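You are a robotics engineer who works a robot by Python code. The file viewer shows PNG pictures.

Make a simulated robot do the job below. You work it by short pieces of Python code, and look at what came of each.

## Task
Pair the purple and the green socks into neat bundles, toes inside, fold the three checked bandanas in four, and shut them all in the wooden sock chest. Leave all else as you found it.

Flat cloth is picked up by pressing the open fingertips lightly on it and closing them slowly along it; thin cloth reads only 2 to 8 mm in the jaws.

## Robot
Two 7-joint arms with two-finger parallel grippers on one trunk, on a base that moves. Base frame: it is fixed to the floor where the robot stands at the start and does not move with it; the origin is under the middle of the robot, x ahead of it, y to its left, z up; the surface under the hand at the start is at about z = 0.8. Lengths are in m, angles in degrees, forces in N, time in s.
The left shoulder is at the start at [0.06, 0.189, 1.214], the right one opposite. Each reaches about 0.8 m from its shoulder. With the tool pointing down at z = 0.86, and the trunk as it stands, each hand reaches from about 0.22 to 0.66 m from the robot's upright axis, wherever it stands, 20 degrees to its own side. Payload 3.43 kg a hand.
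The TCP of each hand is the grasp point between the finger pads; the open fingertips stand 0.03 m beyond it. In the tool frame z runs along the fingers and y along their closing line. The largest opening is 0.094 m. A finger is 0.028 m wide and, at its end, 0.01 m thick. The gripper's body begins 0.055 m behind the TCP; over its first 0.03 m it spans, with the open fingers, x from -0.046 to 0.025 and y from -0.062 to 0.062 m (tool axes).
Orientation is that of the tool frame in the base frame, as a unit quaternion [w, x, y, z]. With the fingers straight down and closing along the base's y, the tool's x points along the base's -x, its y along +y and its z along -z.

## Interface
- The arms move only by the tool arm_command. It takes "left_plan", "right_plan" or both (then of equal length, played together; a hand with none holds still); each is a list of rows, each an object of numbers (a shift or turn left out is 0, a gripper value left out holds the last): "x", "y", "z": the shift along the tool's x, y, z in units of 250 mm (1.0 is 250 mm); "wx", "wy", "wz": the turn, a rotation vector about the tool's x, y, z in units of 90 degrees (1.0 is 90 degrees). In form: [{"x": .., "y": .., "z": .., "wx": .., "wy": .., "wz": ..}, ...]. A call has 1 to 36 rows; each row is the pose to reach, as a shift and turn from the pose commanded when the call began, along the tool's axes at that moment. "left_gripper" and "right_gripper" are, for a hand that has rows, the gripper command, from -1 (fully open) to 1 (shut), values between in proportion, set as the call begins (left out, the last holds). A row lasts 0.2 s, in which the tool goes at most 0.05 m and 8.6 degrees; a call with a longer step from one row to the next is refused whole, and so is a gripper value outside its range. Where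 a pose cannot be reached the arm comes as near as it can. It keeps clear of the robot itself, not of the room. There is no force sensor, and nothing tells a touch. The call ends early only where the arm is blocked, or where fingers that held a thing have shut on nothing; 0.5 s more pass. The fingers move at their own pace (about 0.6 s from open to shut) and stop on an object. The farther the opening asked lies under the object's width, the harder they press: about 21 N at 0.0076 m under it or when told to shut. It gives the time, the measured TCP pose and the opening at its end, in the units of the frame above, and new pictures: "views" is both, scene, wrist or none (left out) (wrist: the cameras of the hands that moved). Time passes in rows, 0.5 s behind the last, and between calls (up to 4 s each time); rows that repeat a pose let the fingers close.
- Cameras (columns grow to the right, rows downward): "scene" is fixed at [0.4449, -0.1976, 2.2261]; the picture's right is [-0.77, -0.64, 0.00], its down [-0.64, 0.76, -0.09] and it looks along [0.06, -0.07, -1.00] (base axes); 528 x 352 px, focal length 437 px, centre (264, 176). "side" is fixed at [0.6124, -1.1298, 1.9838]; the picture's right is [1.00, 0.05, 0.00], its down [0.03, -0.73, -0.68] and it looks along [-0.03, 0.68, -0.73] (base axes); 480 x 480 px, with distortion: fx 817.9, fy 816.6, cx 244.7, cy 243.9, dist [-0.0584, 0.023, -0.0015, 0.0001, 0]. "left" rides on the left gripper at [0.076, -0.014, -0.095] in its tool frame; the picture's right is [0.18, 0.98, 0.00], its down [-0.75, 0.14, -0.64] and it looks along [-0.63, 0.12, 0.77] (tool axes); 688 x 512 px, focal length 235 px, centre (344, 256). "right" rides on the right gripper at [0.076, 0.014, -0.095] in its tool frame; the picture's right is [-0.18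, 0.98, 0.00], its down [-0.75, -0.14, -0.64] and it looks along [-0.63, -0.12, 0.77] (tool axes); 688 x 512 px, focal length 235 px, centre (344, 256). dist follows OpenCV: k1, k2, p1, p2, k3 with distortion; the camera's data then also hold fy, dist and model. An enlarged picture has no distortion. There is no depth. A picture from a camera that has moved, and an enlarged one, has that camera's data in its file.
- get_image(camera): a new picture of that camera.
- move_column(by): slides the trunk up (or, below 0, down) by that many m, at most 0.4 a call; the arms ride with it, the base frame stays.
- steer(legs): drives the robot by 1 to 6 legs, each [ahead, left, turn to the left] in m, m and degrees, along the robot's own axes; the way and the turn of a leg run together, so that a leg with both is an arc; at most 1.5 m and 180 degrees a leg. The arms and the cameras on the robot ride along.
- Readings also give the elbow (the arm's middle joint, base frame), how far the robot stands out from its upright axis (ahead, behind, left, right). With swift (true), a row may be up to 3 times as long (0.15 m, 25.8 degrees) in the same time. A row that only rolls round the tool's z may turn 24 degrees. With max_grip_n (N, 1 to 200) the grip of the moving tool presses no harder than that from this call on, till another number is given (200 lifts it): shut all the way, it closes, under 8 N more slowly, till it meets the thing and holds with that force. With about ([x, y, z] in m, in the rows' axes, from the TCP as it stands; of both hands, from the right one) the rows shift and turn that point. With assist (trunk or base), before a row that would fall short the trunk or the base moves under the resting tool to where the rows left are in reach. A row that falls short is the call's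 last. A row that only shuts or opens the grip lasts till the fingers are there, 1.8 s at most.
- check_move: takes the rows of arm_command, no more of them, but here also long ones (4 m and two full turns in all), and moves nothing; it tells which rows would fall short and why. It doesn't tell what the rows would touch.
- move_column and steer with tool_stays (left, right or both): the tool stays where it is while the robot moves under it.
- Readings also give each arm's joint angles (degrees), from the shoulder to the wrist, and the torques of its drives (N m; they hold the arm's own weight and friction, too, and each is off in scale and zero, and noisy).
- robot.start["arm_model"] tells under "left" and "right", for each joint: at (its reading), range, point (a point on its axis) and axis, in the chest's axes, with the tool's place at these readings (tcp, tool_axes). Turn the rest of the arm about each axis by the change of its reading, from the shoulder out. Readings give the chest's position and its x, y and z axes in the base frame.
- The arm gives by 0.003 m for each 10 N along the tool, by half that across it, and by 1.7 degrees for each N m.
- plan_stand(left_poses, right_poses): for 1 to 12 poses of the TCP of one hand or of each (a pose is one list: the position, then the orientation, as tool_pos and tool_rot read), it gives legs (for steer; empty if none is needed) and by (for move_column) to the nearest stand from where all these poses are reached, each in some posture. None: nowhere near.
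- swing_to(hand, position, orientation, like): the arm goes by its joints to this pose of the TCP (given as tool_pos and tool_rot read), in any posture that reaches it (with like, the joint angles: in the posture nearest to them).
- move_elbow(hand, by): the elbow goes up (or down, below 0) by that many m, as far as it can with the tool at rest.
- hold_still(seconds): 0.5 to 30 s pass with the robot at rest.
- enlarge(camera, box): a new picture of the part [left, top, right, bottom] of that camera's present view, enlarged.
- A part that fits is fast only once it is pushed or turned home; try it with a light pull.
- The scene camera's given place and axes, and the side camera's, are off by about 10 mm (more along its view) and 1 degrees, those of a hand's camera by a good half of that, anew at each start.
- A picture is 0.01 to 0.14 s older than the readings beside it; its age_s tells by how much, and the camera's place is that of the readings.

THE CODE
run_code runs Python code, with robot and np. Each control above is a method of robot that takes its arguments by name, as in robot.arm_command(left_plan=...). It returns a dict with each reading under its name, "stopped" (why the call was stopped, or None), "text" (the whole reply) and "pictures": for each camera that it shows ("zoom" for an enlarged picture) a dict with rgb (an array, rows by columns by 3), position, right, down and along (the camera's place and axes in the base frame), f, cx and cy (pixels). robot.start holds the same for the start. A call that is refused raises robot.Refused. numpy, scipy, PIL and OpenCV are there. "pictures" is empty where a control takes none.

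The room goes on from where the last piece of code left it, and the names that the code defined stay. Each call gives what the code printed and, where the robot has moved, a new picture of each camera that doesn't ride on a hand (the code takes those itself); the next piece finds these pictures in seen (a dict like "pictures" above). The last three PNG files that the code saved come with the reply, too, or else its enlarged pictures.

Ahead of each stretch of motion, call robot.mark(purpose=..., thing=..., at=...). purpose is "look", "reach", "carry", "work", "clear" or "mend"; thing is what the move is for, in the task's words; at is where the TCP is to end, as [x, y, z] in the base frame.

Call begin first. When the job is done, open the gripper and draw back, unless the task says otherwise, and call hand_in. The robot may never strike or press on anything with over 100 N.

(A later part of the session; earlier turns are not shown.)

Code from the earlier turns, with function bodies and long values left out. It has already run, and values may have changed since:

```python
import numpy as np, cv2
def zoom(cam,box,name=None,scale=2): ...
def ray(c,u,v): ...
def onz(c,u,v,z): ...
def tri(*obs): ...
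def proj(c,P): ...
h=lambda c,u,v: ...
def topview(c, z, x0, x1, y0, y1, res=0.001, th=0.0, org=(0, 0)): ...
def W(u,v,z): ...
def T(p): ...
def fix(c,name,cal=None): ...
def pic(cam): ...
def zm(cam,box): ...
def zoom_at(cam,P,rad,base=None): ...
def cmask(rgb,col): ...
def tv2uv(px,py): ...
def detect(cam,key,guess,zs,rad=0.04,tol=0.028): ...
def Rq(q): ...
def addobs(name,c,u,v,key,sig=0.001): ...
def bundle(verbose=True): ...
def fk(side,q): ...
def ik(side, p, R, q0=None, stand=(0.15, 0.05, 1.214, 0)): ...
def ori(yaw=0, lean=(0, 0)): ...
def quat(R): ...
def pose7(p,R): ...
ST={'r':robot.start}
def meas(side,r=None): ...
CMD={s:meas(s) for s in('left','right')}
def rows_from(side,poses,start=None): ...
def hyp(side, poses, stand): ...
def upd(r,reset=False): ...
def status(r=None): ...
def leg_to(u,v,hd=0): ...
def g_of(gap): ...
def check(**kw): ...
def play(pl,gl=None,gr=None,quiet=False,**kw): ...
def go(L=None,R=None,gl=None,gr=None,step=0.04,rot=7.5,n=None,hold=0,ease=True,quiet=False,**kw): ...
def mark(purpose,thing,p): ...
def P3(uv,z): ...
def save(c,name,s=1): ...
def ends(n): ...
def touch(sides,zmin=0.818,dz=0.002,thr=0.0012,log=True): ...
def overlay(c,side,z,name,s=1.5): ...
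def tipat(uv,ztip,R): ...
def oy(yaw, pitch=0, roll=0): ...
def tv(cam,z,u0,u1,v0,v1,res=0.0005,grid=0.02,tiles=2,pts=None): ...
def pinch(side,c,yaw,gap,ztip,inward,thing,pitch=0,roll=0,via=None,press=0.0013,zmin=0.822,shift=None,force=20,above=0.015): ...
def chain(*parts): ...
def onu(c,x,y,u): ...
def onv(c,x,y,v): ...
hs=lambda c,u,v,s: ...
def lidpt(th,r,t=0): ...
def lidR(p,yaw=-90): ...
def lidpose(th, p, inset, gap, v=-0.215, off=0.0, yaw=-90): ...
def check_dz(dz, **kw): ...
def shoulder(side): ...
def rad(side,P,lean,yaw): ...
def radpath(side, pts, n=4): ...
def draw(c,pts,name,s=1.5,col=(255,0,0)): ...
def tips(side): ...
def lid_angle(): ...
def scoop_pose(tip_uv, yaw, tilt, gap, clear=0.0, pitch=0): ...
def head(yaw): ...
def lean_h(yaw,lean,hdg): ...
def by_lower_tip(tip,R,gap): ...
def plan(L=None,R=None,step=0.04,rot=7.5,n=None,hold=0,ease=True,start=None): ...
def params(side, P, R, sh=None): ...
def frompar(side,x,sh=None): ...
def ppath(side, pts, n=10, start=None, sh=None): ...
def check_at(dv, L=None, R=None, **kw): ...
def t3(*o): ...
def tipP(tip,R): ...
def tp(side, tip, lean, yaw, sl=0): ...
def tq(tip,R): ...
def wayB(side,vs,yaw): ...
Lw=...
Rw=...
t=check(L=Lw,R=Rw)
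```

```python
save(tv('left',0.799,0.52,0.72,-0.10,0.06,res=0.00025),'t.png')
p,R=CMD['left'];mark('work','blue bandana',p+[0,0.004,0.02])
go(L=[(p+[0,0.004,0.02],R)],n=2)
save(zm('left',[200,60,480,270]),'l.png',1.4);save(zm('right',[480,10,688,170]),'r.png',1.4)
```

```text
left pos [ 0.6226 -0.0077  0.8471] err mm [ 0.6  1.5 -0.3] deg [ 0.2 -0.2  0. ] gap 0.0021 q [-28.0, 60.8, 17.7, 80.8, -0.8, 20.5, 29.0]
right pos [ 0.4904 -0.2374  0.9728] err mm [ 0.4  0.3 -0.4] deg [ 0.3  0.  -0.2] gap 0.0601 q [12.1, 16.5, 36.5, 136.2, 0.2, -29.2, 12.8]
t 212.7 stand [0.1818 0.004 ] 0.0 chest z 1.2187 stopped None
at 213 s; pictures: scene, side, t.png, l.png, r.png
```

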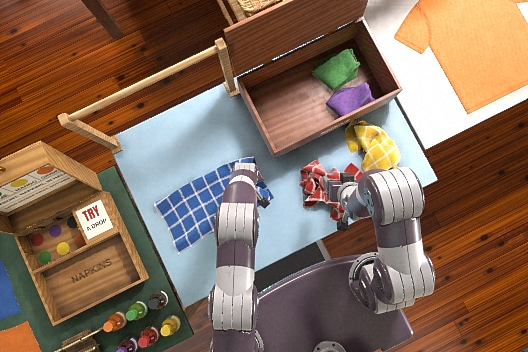

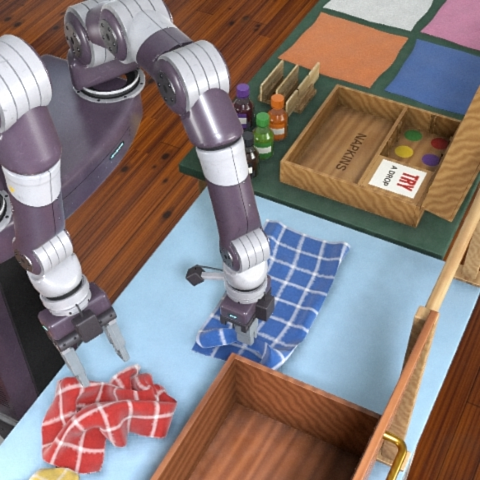

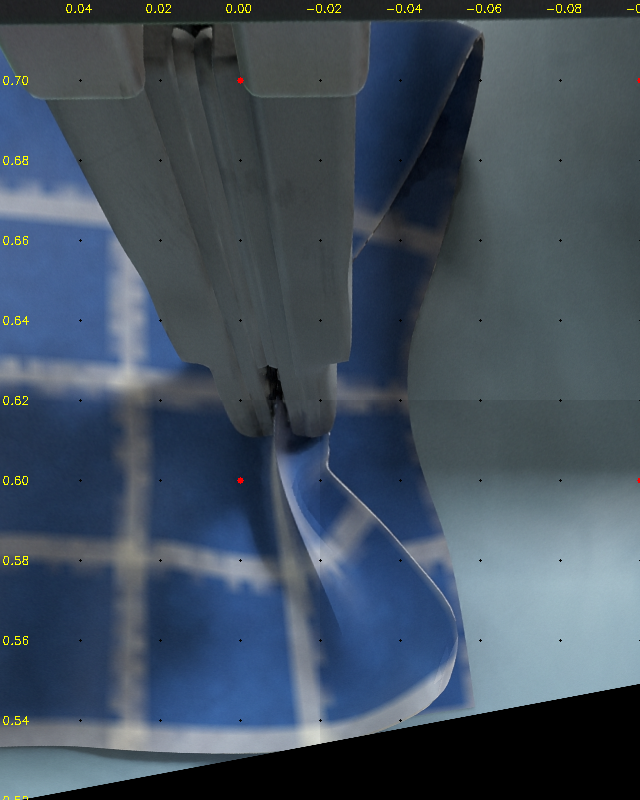

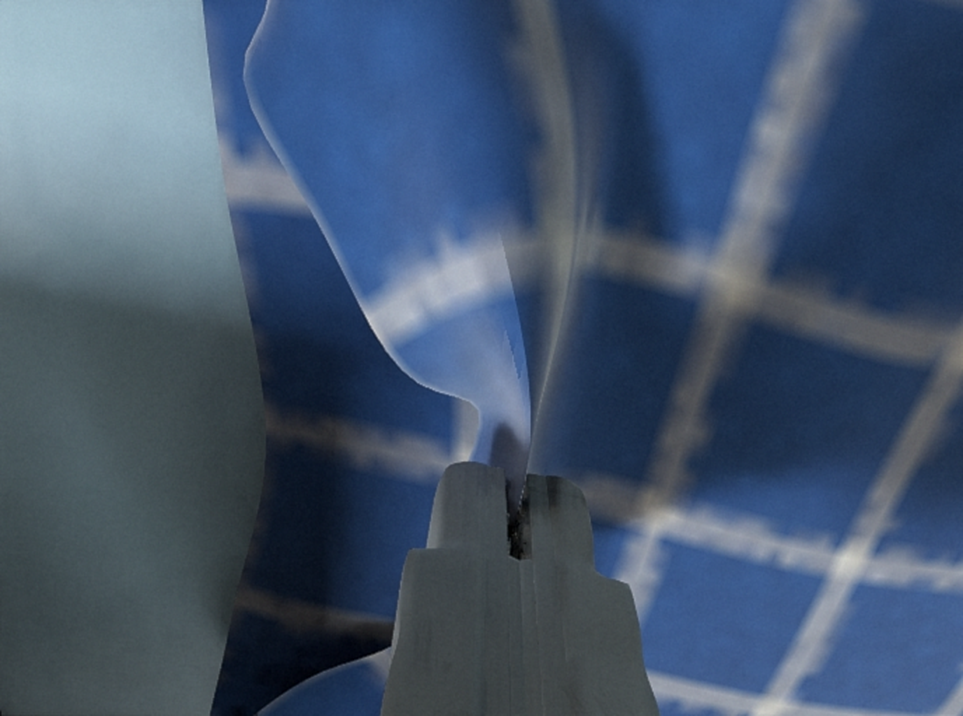

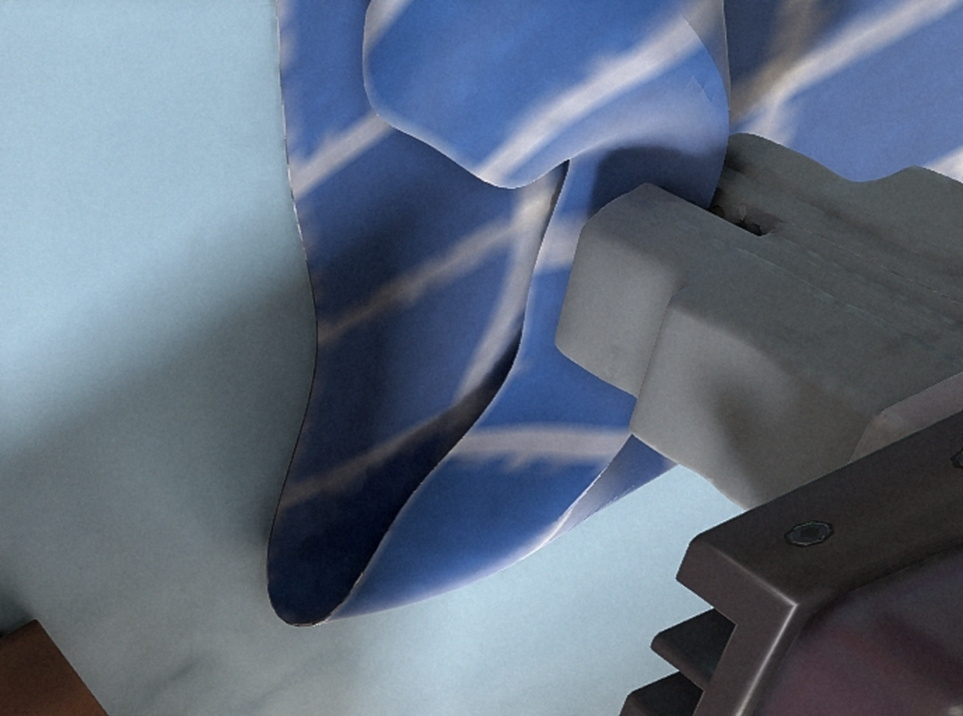

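```python
c=zm('right',[480,10,688,170]);s=963/c['rgb'].shape[1]
for nm,x,y in(('edge mid',318,337),('cross',530,212),('line far',478,385),('edge far',280,503),('edge near',295,190),('near line',385,120)):
    print(nm,T(onz(*hs(c,x,y,s),0.799)).round(4))
save(zm('right',[560,25,640,85]),'r.png',1.4)
save(zm('side',[180,290,300,410]),'z.png',2)
save(tv('scene',0.80,0.48,0.78,-0.12,0.34,res=0.0005),'t.png')
```

```text
edge mid [ 0.6203 -0.0538  0.799 ]
cross [ 0.621  -0.0159  0.799 ]
line far [ 0.66   -0.0195  0.799 ]
edge far [ 0.6625 -0.0601  0.799 ]
edge near [ 0.583  -0.0594  0.799 ]
near line [ 0.581  -0.0446  0.799 ]
at 213 s; pictures: r.png, z.png, t.png
```

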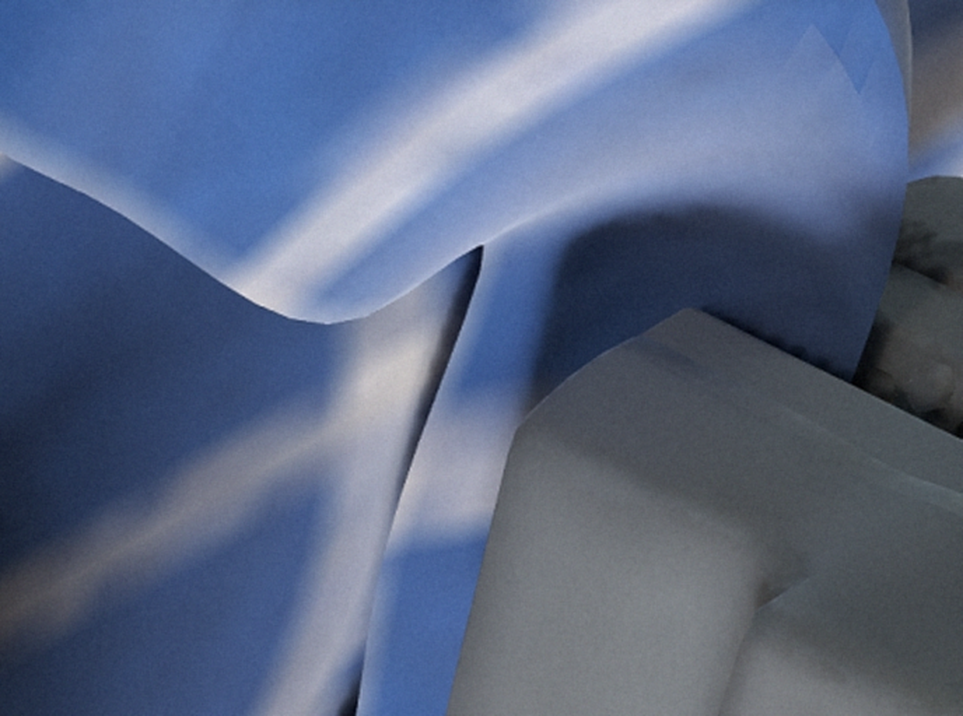

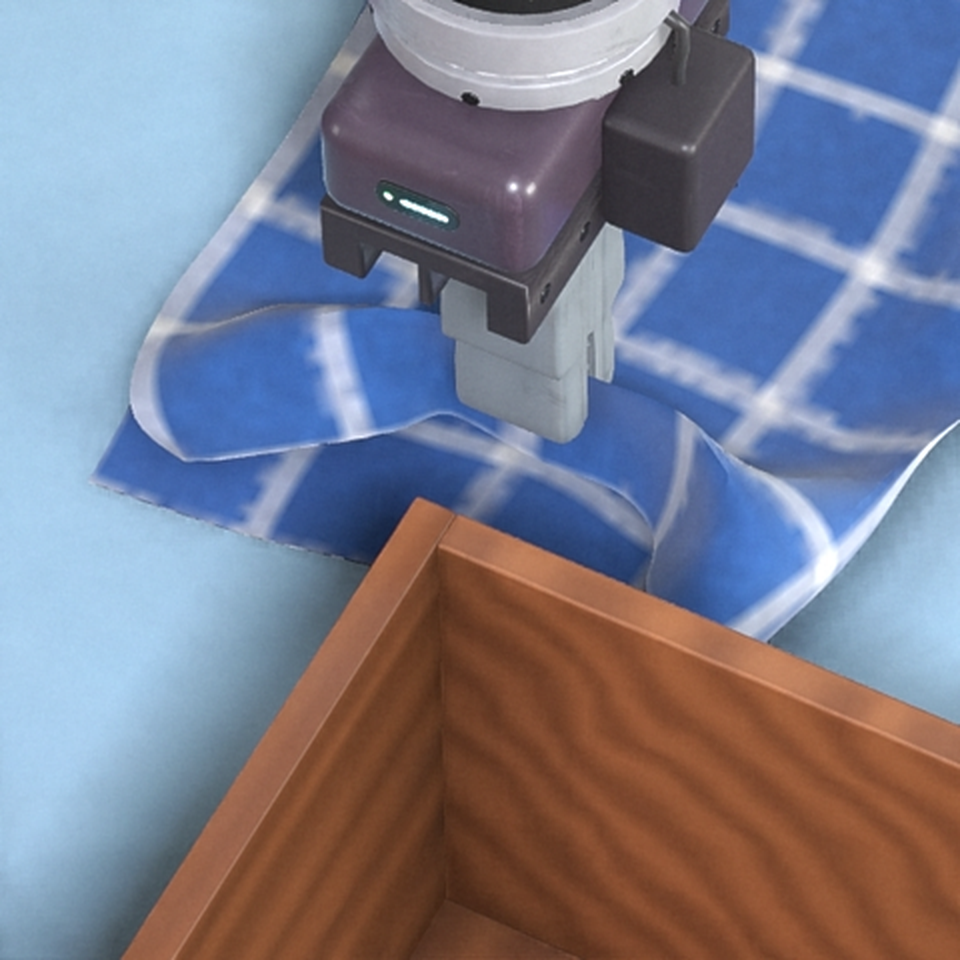

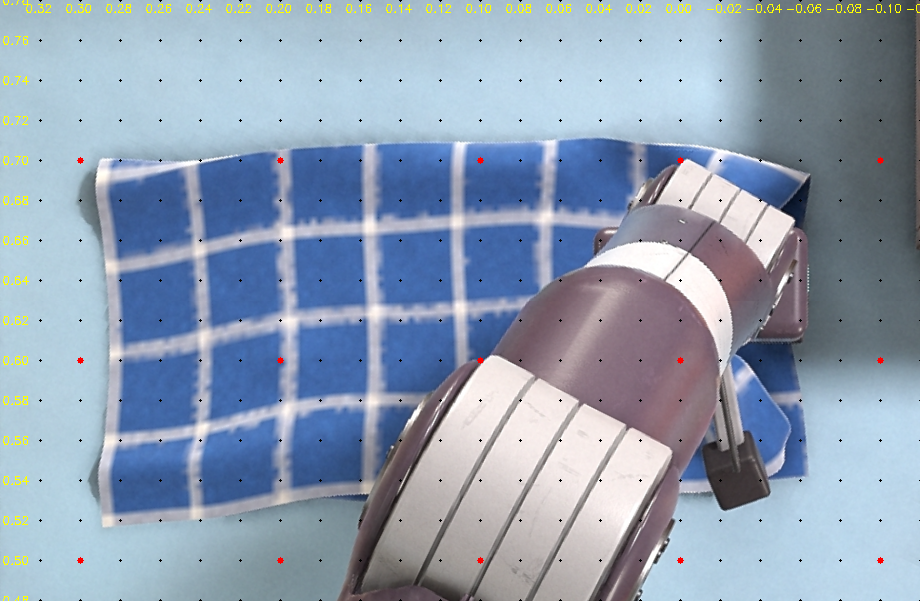

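```python
R2=oy(0,0,2)
p=tipat((0.622,-0.039),0.809,R2)
mark('mend','blue bandana',p)
go(L=[(CMD['left'][0]+[0,-0.004,-0.008],oy(0,0,1))],n=1,quiet=True)
go(L=[(p,R2)],gl=0.056,n=2,ease=False)
save(tv('left',0.799,0.52,0.72,-0.10,0.06,res=0.00025),'t.png');save(zm('right',[480,10,688,170]),'r.png',1.4)
```

```text
left pos [ 0.6221 -0.0391  0.8381] err mm [ 0.1  1.  -0.9] deg [ 0.1 -0.1 -0.1] gap 0.0562 q [-32.3, 65.1, 15.7, 75.2, -4.4, 25.0, 36.5]
right pos [ 0.4902 -0.2378  0.9727] err mm [ 0.2 -0.1 -0.5] deg [ 0.3  0.  -0.2] gap 0.0601 q [12.1, 16.5, 36.5, 136.2, 0.2, -29.3, 12.8]
t 214.1 stand [0.1818 0.004 ] 0.0 chest z 1.2187 stopped None
at 214 s; pictures: scene, side, t.png, r.png
```

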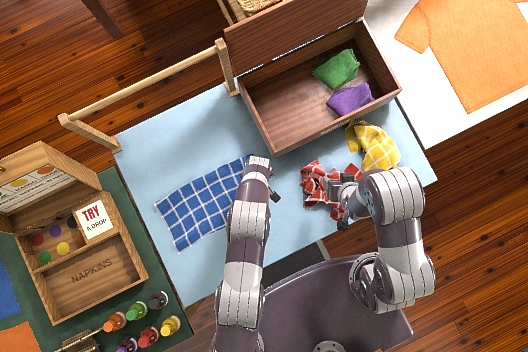

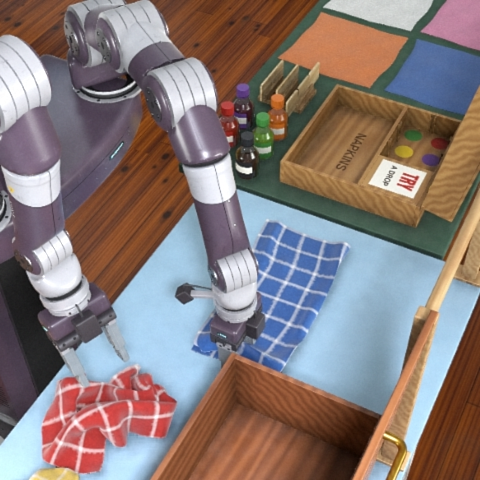

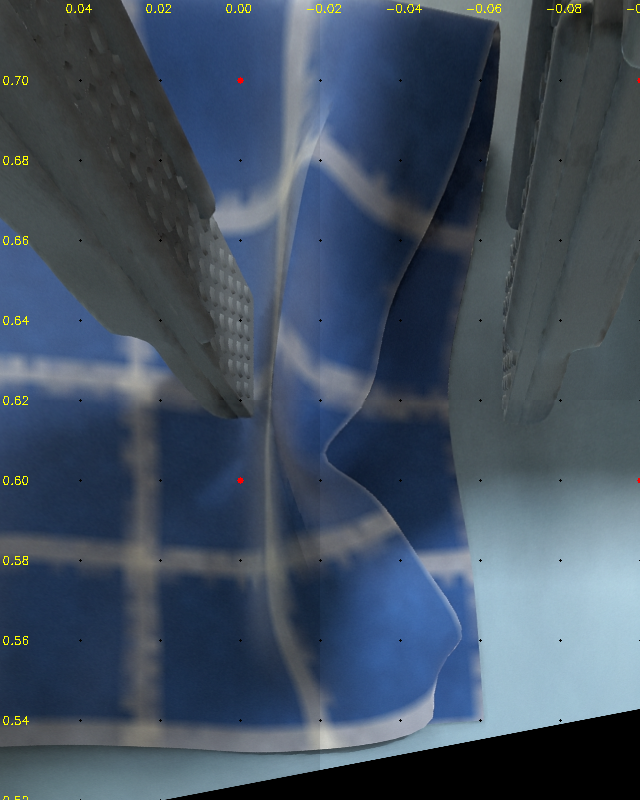

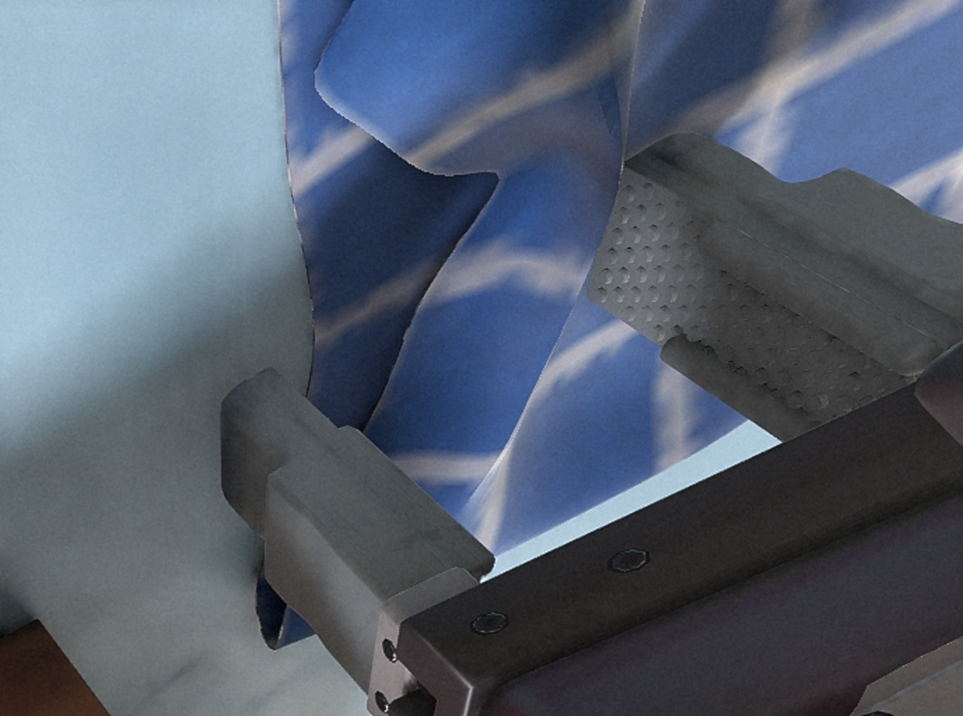

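```python
def plough(side,c,yaw,gap,inward,roll,ztip=0.7975,press=0.0013,force=20,via=None,shift=None,n=None,pitch=0,log=True):
    R=oy(yaw,pitch,roll);K='L' if side=='left' else 'R';G='gl' if side=='left' else 'gr'
    p=tipat(c,ztip,R)
    go(**{K:(via or [])+[(p,R)],G:gap},step=0.02,quiet=True)
    e=meas(side)[0][2]-CMD[side][0][2];print('first touch err',round(e*1000,1),meas(side)[0].round(4))
    if e<0.0008: touch([side],zmin=0.823,dz=0.0015,thr=0.0008)
    z=meas(side)[0][2]-press
    sh=(gap-0.004)/2 if shift is None else shift
    p2=tipat(np.array(c)+sh*np.array(inward),ztip,R);p2[2]=z-abs(np.sin(np.radians(roll)))*0.3*gap/2
    return go(**{K:[(p2,R)],G:0},n=n or max(2,int(round(gap/0.012))),ease=False,hold=1,max_grip_n=force)
mark('mend','blue bandana',tipat((0.622,-0.009),0.7975,R2))
plough('left',(0.622,-0.034),0,0.056,(0,1),2,ztip=0.798)
save(tv('left',0.799,0.52,0.72,-0.10,0.06,res=0.00025),'t.png');save(zm('right',[480,10,688,170]),'r.png',1.4)
```

```text
first touch err 0.6 [ 0.6219 -0.0341  0.8286]
left cmd 0.8265 meas 0.8285 err [-0.1  0.9  2. ] [-12.58, -7.18, -2.31]
left pos [ 0.6227 -0.0089  0.8285] err mm [0.7 0.2 1.6] deg [ 0.  -0.1 -0.2] gap 0.0101 q [-28.8, 64.5, 17.6, 77.2, -4.7, 21.6, 33.3]
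right pos [ 0.49   -0.2377  0.9728] err mm [-0.  -0.  -0.4] deg [ 0.3  0.  -0.2] gap 0.0601 q [12.1, 16.6, 36.5, 136.2, 0.2, -29.2, 12.8]
t 216.6 stand [0.1818 0.004 ] 0.0 chest z 1.2187 stopped None
at 217 s; pictures: scene, side, t.png, r.png
```

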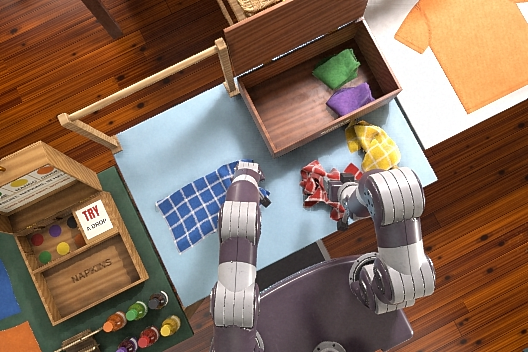

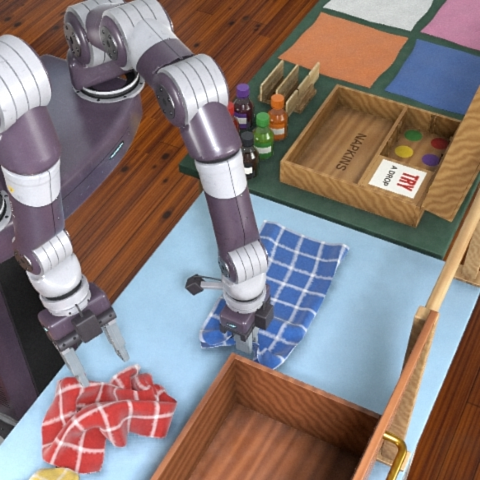

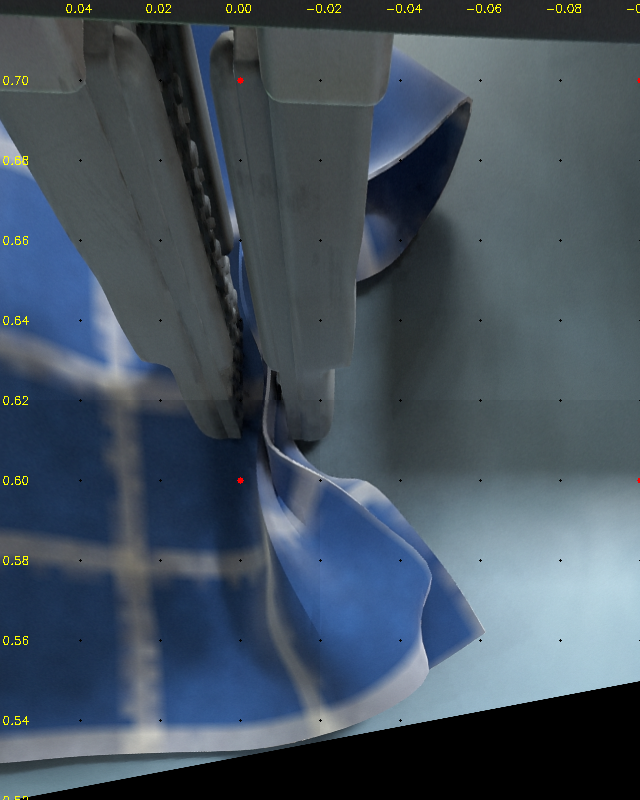

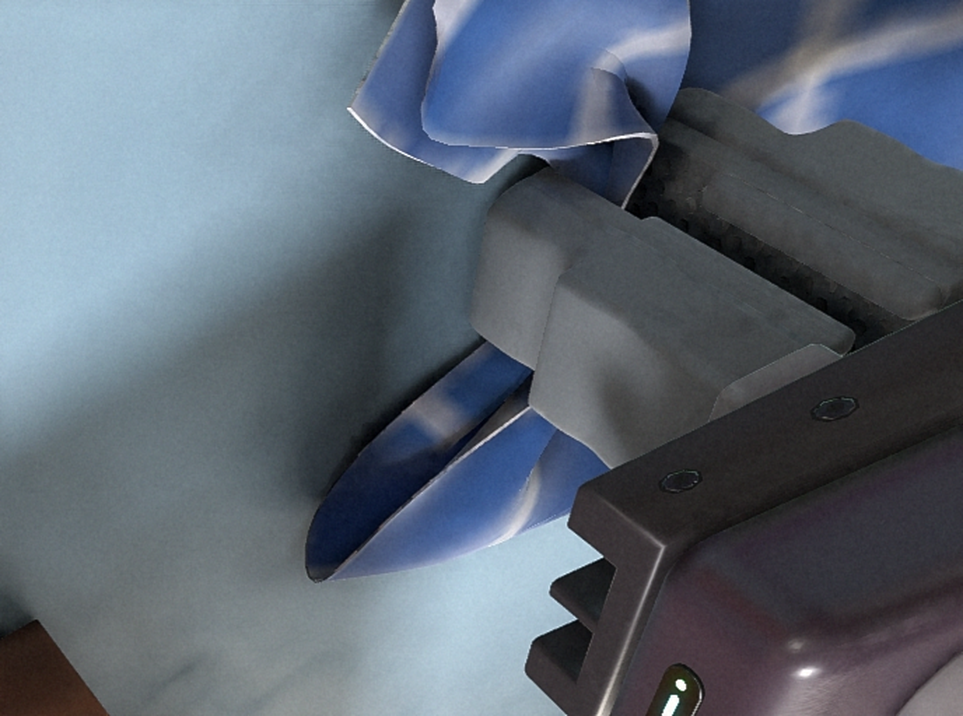

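```python
pts=[(-0.003,0.828,2),(0.022,0.870,0),(0.068,0.897,-5),(0.12,0.900,-12),(0.168,0.878,-18),(0.203,0.845,-22)]
Lw=[tq((0.620,v,z),oy(0,0,r)) for v,z,r in pts]
t=check(L=Lw,step=0.022)
if 'short' not in t:
    mark('work','blue bandana',Lw[-1][0])
    go(L=Lw,step=0.022)
    save(pic('left'),'l.png',1.4);save(zm('side',[170,170,370,370]),'z.png',2)
    save(tv('scene',0.80,0.48,0.78,-0.02,0.34,res=0.0005),'t.png')
```

```text
16 rows: every row is in reach
left pos [0.6199 0.216  0.8723] err mm [-0.1  1.7 -0.5] deg [0.2 0.1 0. ] gap 0.0097 q [14.6, 46.8, 36.1, 80.5, 45.4, 30.3, -56.6]
right pos [ 0.4904 -0.2364  0.9731] err mm [ 0.4  1.3 -0.1] deg [ 0.2  0.  -0.3] gap 0.0601 q [12.1, 16.5, 36.5, 136.2, 0.2, -29.3, 12.8]
t 220.2 stand [0.1818 0.004 ] 0.0 chest z 1.2189 stopped None
at 221 s; pictures: scene, side, l.png, z.png, t.png
```

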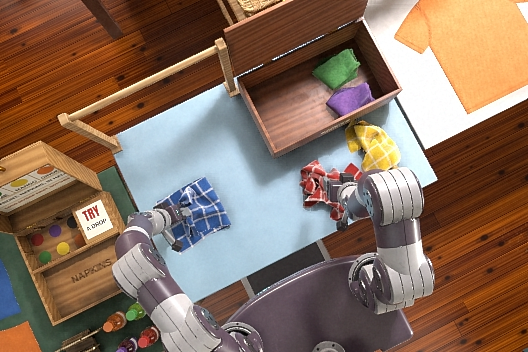

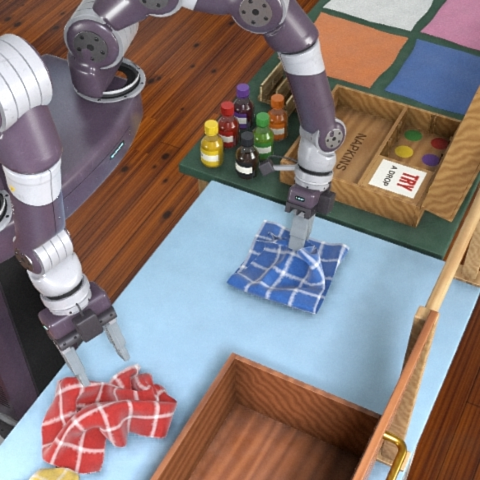

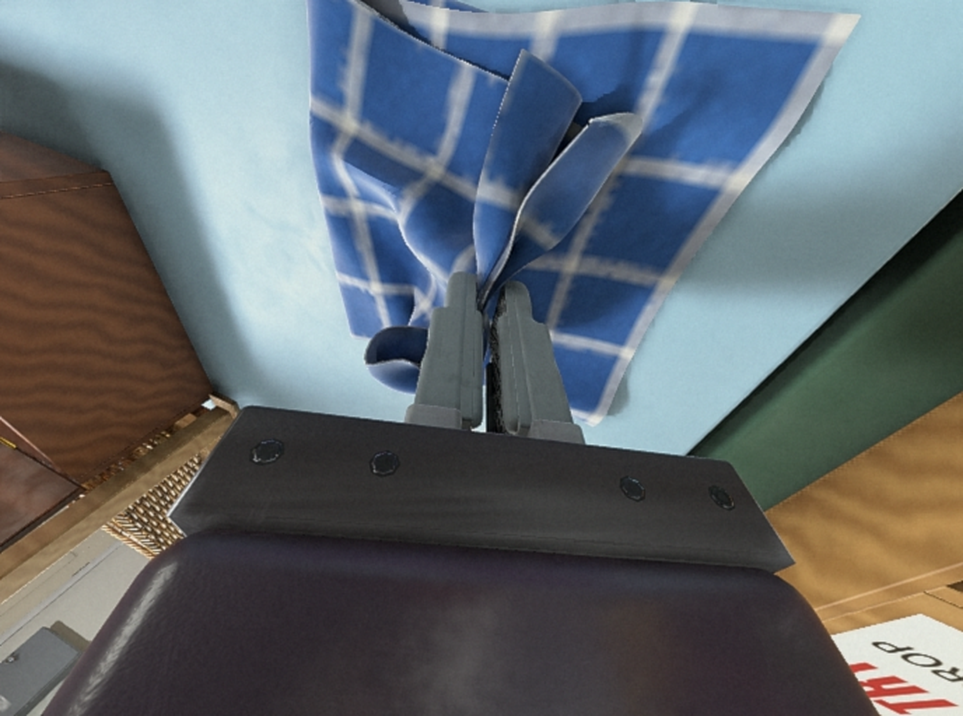

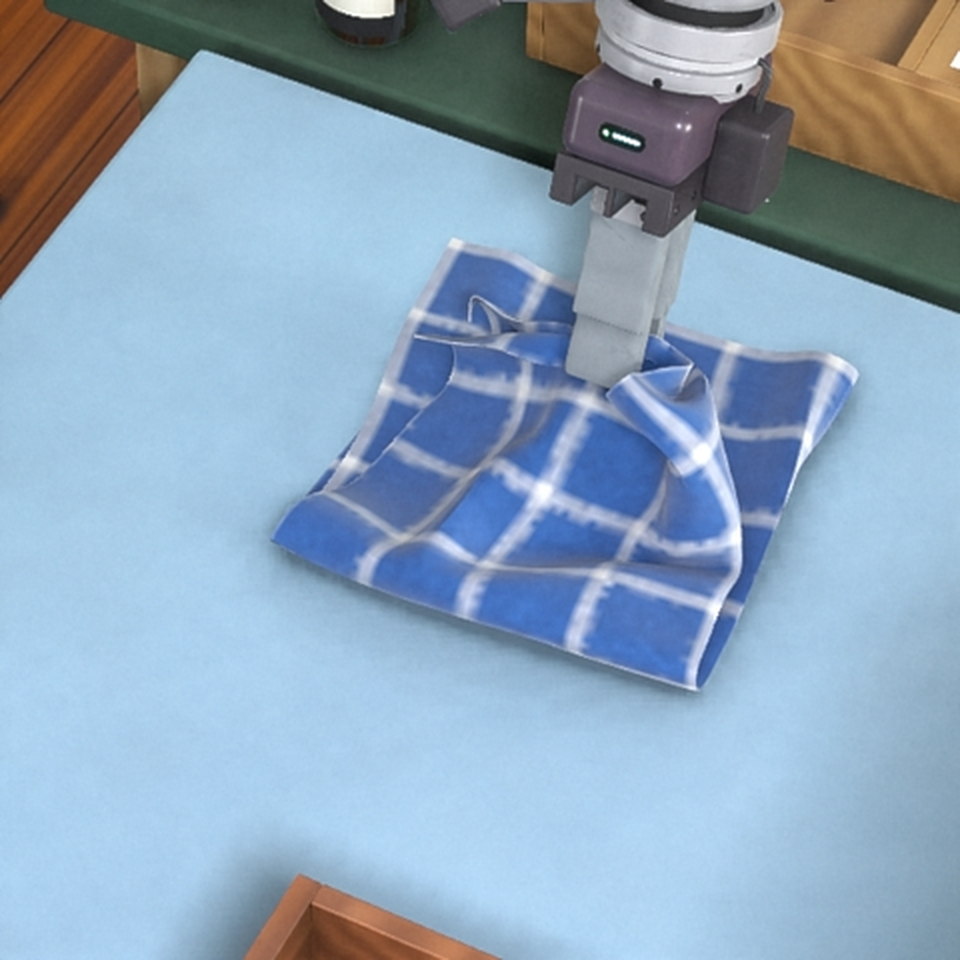

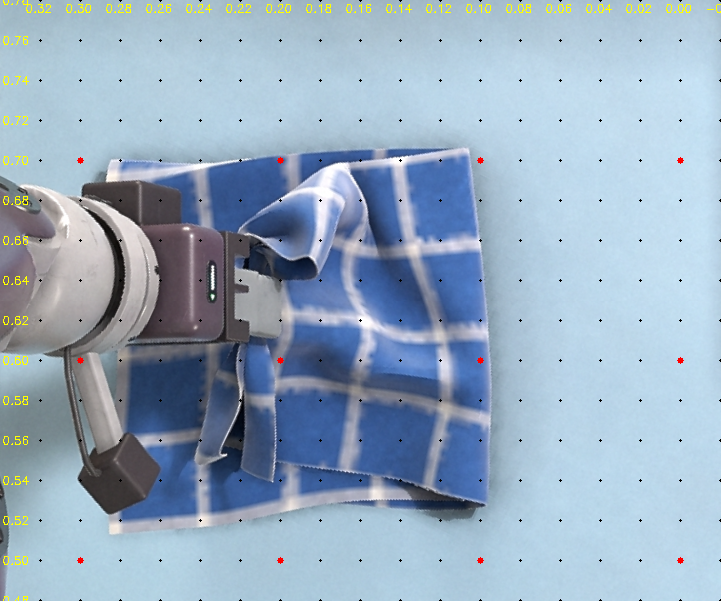

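```python
Lw=[tq((0.618,0.224,0.830),oy(0,0,-33)),tq((0.616,0.238,0.822),oy(0,0,-42))]
t=check(L=Lw,step=0.02)
if 'short' not in t:
    go(L=Lw,step=0.02)
    save(pic('left'),'l.png',1.4);save(zm('side',[200,180,370,350]),'z.png',2)
    save(tv('scene',0.80,0.48,0.78,-0.02,0.34,res=0.0005),'t.png')
```

```text
4 rows: every row is in reach
left pos [0.616  0.2592 0.8439] err mm [ 0.   1.2 -0.4] deg [-0.1  0.   0. ] gap 0.0097 q [28.6, 63.8, 31.7, 64.4, 46.8, 54.0, -68.1]
right pos [ 0.4904 -0.2361  0.9731] err mm [ 0.4  1.6 -0.1] deg [ 0.2  0.  -0.3] gap 0.0601 q [12.1, 16.5, 36.5, 136.2, 0.2, -29.3, 12.8]
t 222.3 stand [0.1818 0.004 ] 0.0 chest z 1.2189 stopped None
at 222 s; pictures: scene, side, l.png, z.png, t.png
```

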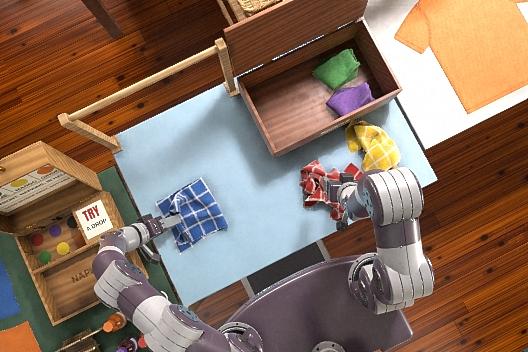

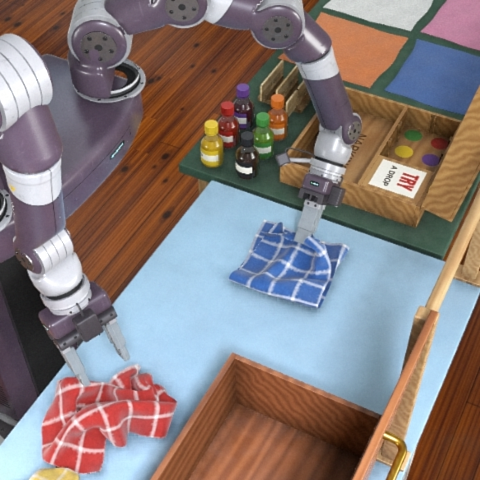

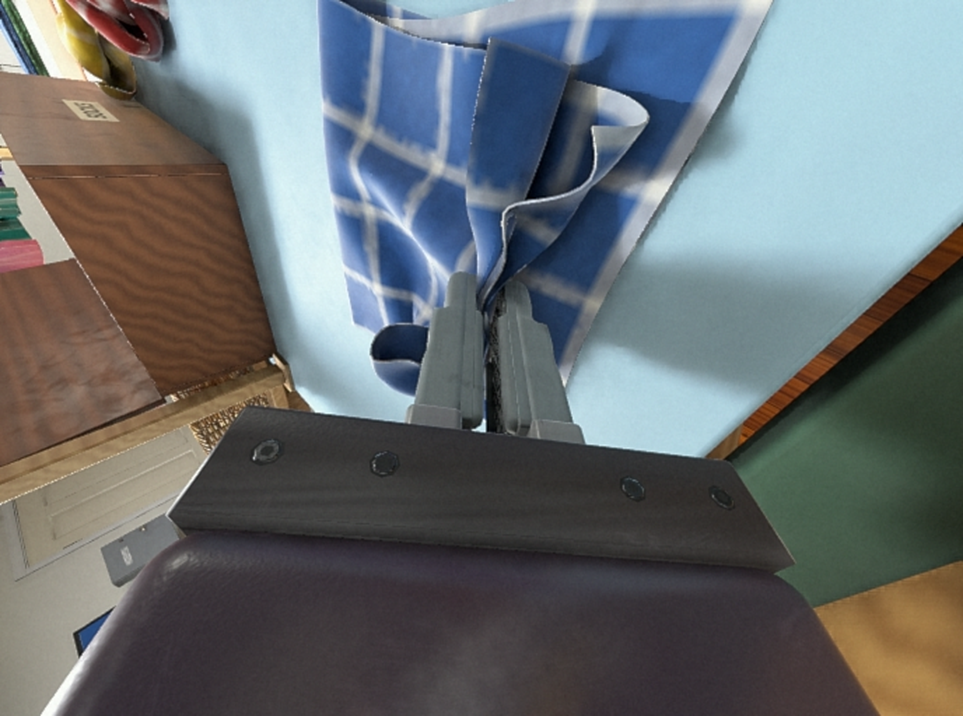

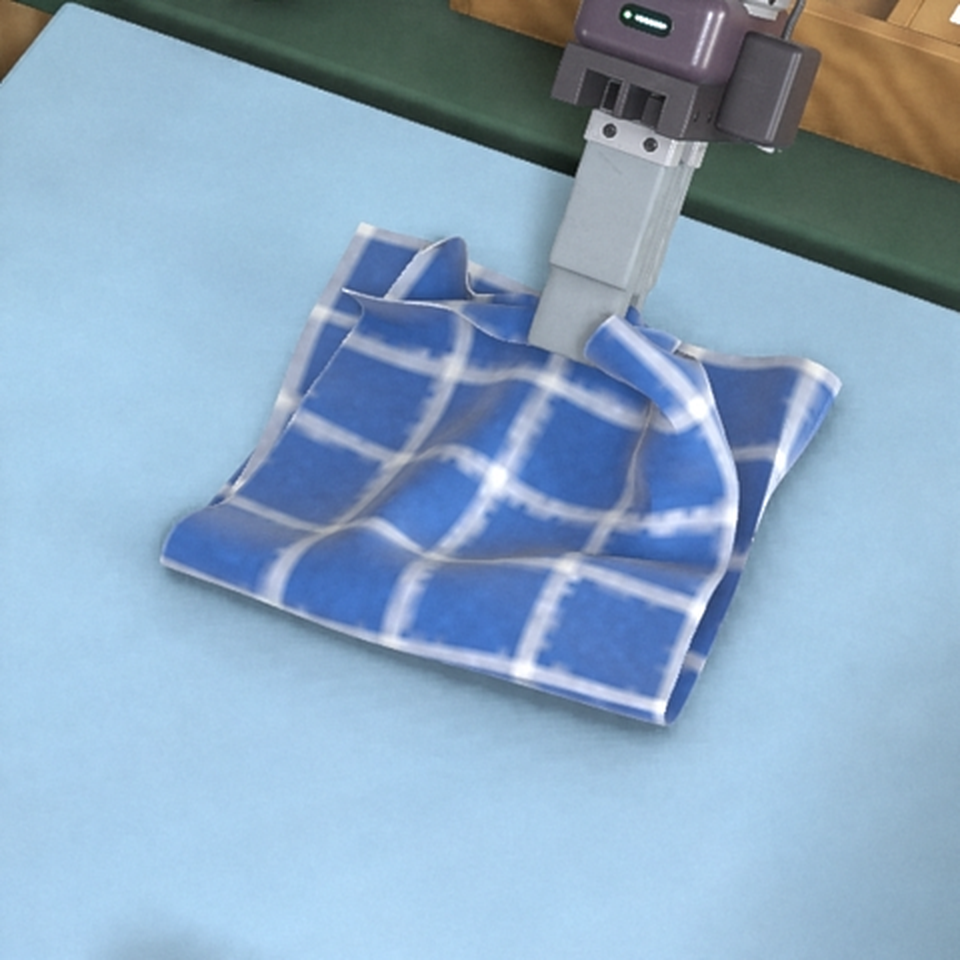

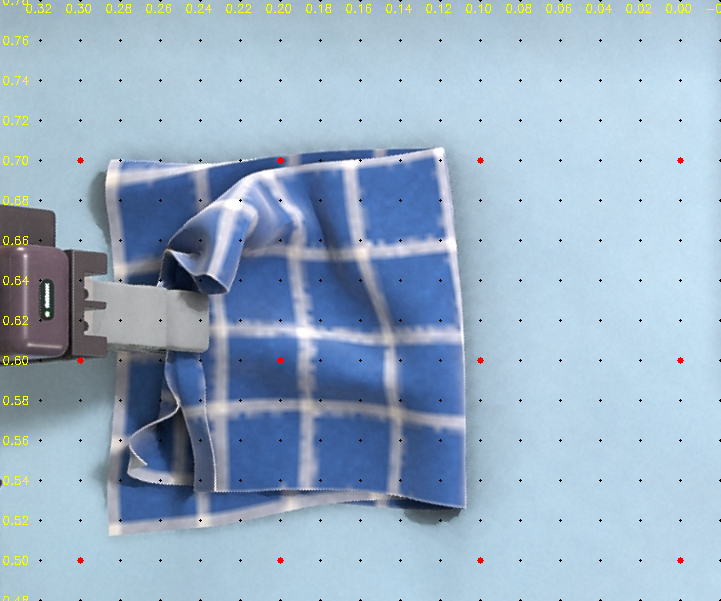

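```python
def fing(side_sign,tip,gap,R):
    # TCP pose with the pad edge of the finger on tool side_sign*y at 'tip'
    return (np.array(tip,float)-R@[0,side_sign*gap/2,0.03],R)
mark('work','blue bandana',fing(-1,(0.616,0.30,0.812),0.036,oy(0,0,-8))[0])
go(L=[fing(-1,(0.616,0.234,0.826),0.036,oy(0,0,-28)),fing(-1,(0.616,0.238,0.815),0.036,oy(0,0,-12))],gl=0.036,n=5,quiet=True)
go(L=[fing(-1,(0.616,0.258,0.811),0.036,oy(0,0,-8)),fing(-1,(0.616,0.292,0.8095),0.036,oy(0,0,-6)),fing(-1,(0.616,0.300,0.83),0.036,oy(0,0,-6)),fing(-1,(0.616,0.295,0.865),0.036,oy(0,0,-6))],step=0.016)
save(pic('left'),'l.png',1.4);save(zm('side',[200,180,370,350]),'z.png',2)
save(tv('scene',0.80,0.48,0.78,-0.02,0.34,res=0.0005),'t.png')
```

```text
left pos [0.6159 0.3165 0.893 ] err mm [-0.1  0.4  0. ] deg [0.1 0.  0. ] gap 0.0357 q [21.1, 45.0, 29.4, 86.0, 14.7, 22.4, -34.6]
right pos [ 0.4904 -0.2363  0.973 ] err mm [ 0.4  1.4 -0.2] deg [ 0.2  0.  -0.3] gap 0.0601 q [12.1, 16.5, 36.5, 136.2, 0.2, -29.2, 12.8]
t 225.9 stand [0.1818 0.004 ] 0.0 chest z 1.2189 stopped None
at 226 s; pictures: scene, side, l.png, z.png, t.png
```

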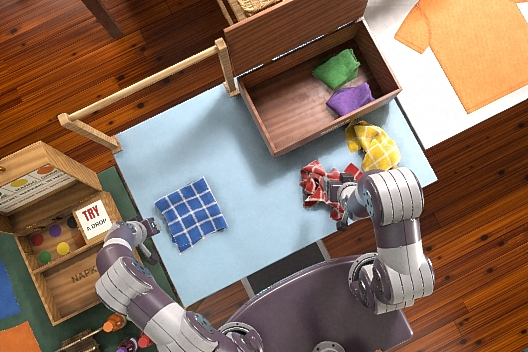

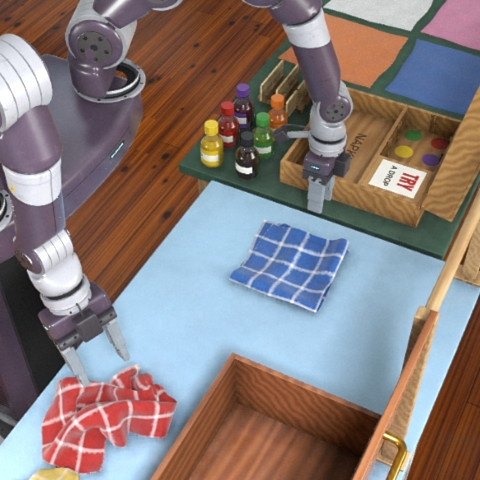

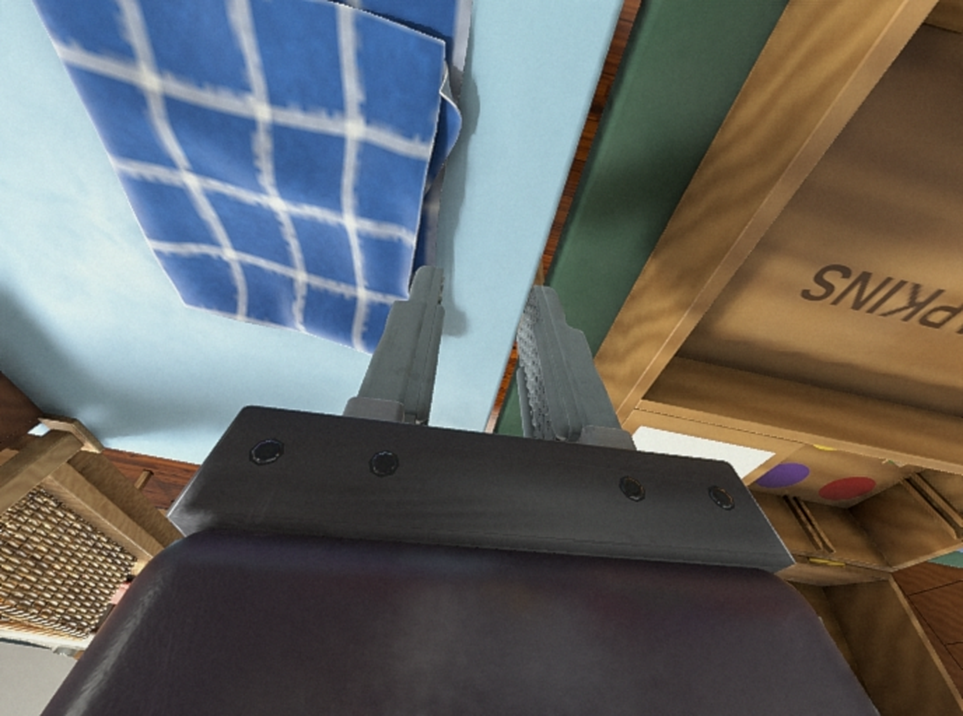

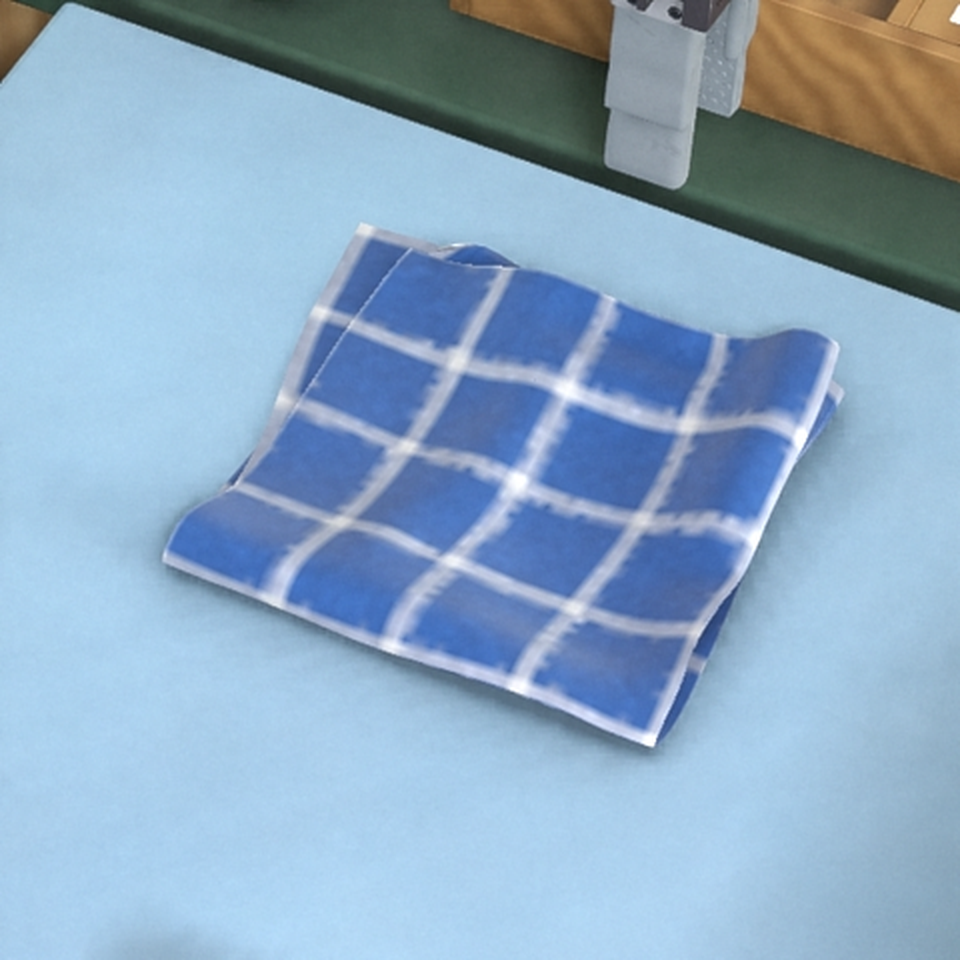

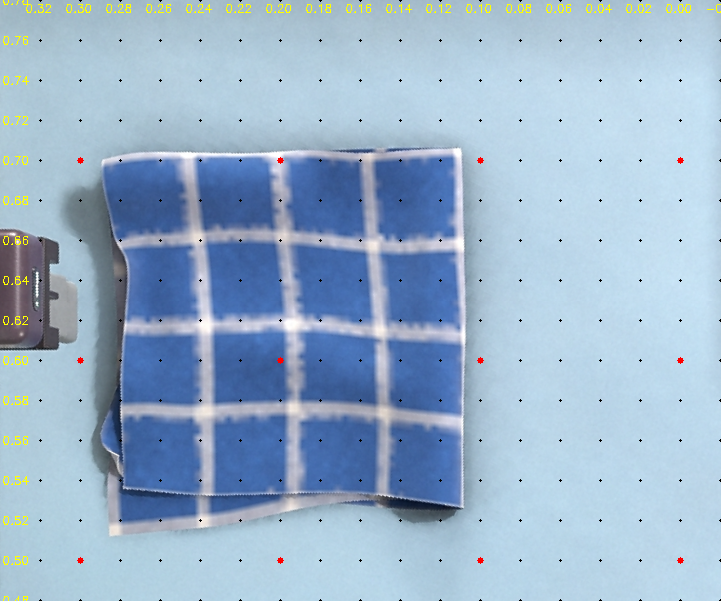

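```python
save(zm('left',[270,0,370,130]),'l.png',1.4)
print(ST['r']['trunk travel left (down, up)'])
qR=np.array(ST['r']['right_joint angles'])
for st in ((0.182,0.004,1.219,0),(0.182,0.004,1.14,0),(0.182,0.004,1.08,0),(0.182,-0.15,1.219,0),(0.182,-0.15,1.15,0)):
  print(st)
  for nm,tip,R in (('scoop',(0.617,0.125,0.803),oy(0,0,30)),('hang',(0.785,-0.16,1.0),oy(0,12,30)),('high',(0.75,-0.10,1.13),oy(0,25,25)),('lay0',(0.785,-0.305,0.822),oy(0,0,30)),('lay10',(0.785,-0.305,0.822),oy(0,10,30))):
    p,_=tq(tip,R);q,e=ik('right',p,R,[0,45,30,90,-60,30,60],stand=st);print('  ',nm,q.round(0),round(e,4))
```

```text
[-0.792, 0.198]
(0.182, 0.004, 1.219, 0)
   scoop [-27.  68.  18.  76. -96. -27. 127.] 0.0
   hang [ 11.  54.  10.  68.  42.  51. -42.] 0.0
   high [  2.  16.  30.  80.  45.  38. -40.] 0.0
   lay0 [  24.  108.  -12.   20. -152.  -74.  147.] 0.0223
   lay10 [  25.  109.  -12.   20. -147.  -71.  139.] 0.0016
(0.182, 0.004, 1.14, 0)
   scoop [ -27.   59.   10.   91. -101.  -27.  133.] 0.0
   hang [ 10.  55. -12.  83.  40.  54. -37.] 0.0068
   high [  2.  22.   6.  89.  37.  46. -30.] 0.0
   lay0 [ 23.  82. -12.  62.  32.  54. -41.] 0.0398
   lay10 [  25.   84.   -2.   43. -145.  -65.  135.] 0.0
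(0.182, 0.004, 1.08, 0)
   scoop [-27.  33.  43.  72.  59.  31. -25.] 0.0
   hang [ 10.  47. -12.  86.  38.  54. -33.] 0.0211
   high [  2.  28. -12.  91.  33.  54. -22.] 0.0012
   lay0 [ 23.  73. -12.  70.  32.  54. -40.] 0.0453
   lay10 [ 24.  73. -12.  70.  38.  54. -50.] 0.0218
(0.182, -0.15, 1.219, 0)
   scoop [ -42.   93.  -12.   63. -122.  -26.  171.] 0.0023
   hang [ -7.  48.  21.  62.  44.  43. -28.] 0.0
   high [-18.  19.  31.  73.  34.  30. -13.] 0.0
   lay0 [  9.  95. -12.  52.  37.  54. -32.] 0.0101
   lay10 [   9.   85.    0.   55. -133.  -45.  132.] 0.0
(0.182, -0.15, 1.15, 0)
   scoop [ -42.   81.  -12.   75. -122.  -26.  171.] 0.0039
   hang [ -7.  45.  12.  68.  40.  48. -22.] 0.0
   high [-18.  22.  15.  78.  28.  37.  -5.] 0.0
   lay0 [  8.  83. -12.  63.  37.  54. -32.] 0.0107
   lay10 [  9.  65.  21.  51.  44.  48. -43.] 0.0
at 226 s; pictures: l.png
```

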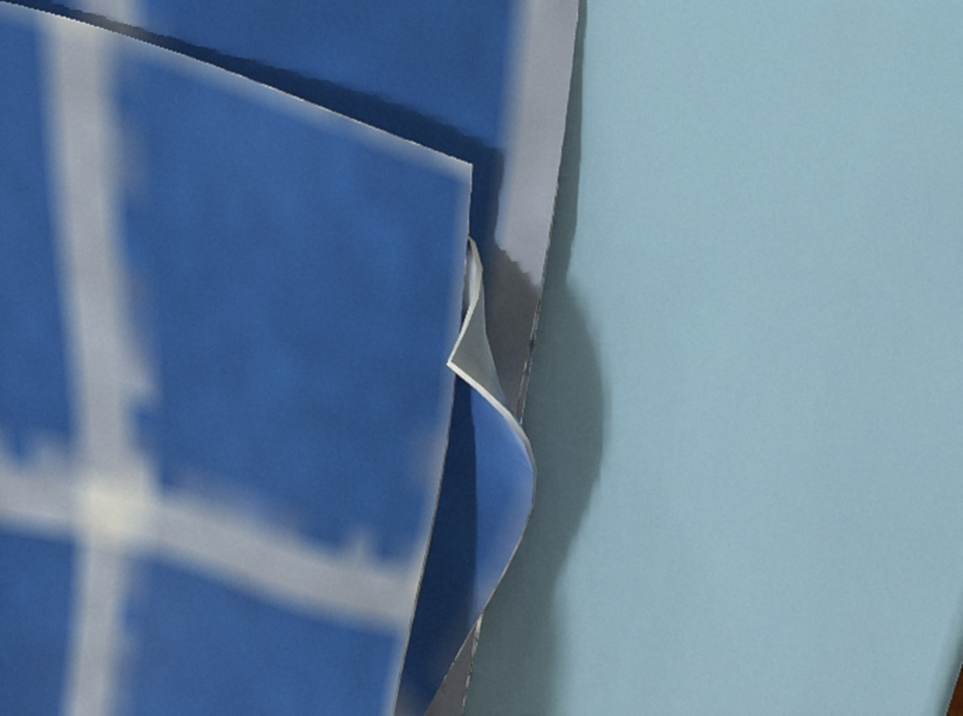

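```python
ps,Rs=scoop_pose((0.617,0.100),0,30,0.056,0.0016)
Rw=ppath('right',[tp('right',(0.55,-0.10,0.92),18,-15,10),(ps+[-0.005,-0.045,0.045],oy(0,3,28)),(ps+[0,-0.008,0.012],Rs)])
t=check(R=Rw)
if 'short' not in t:
    mark('reach','blue bandana',ps)
    go(R=Rw,gr=0.056)
    save(pic('right'),'r.png',1.4);save(zm('left',[0,0,340,255]),'l.png',1.4)
    save(tv('right',0.808,0.52,0.72,0.06,0.22,res=0.00025),'t.png')
```

```text
12 rows: every row is in reach
left pos [0.616  0.3176 0.8922] err mm [-0.   1.6 -0.8] deg [-0.   0.1 -0. ] gap 0.0357 q [21.2, 44.9, 29.4, 86.1, 14.8, 22.4, -34.8]
right pos [0.6179 0.102  0.8547] err mm [ 0.9  0.7 -0.6] deg [-0.   0.   0.1] gap 0.056 q [-25.9, 72.6, -1.8, 94.2, -91.6, -26.8, 120.8]
t 229.2 stand [0.1818 0.004 ] 0.0 chest z 1.2186 stopped None
at 229 s; pictures: scene, side, r.png, l.png, t.png
```

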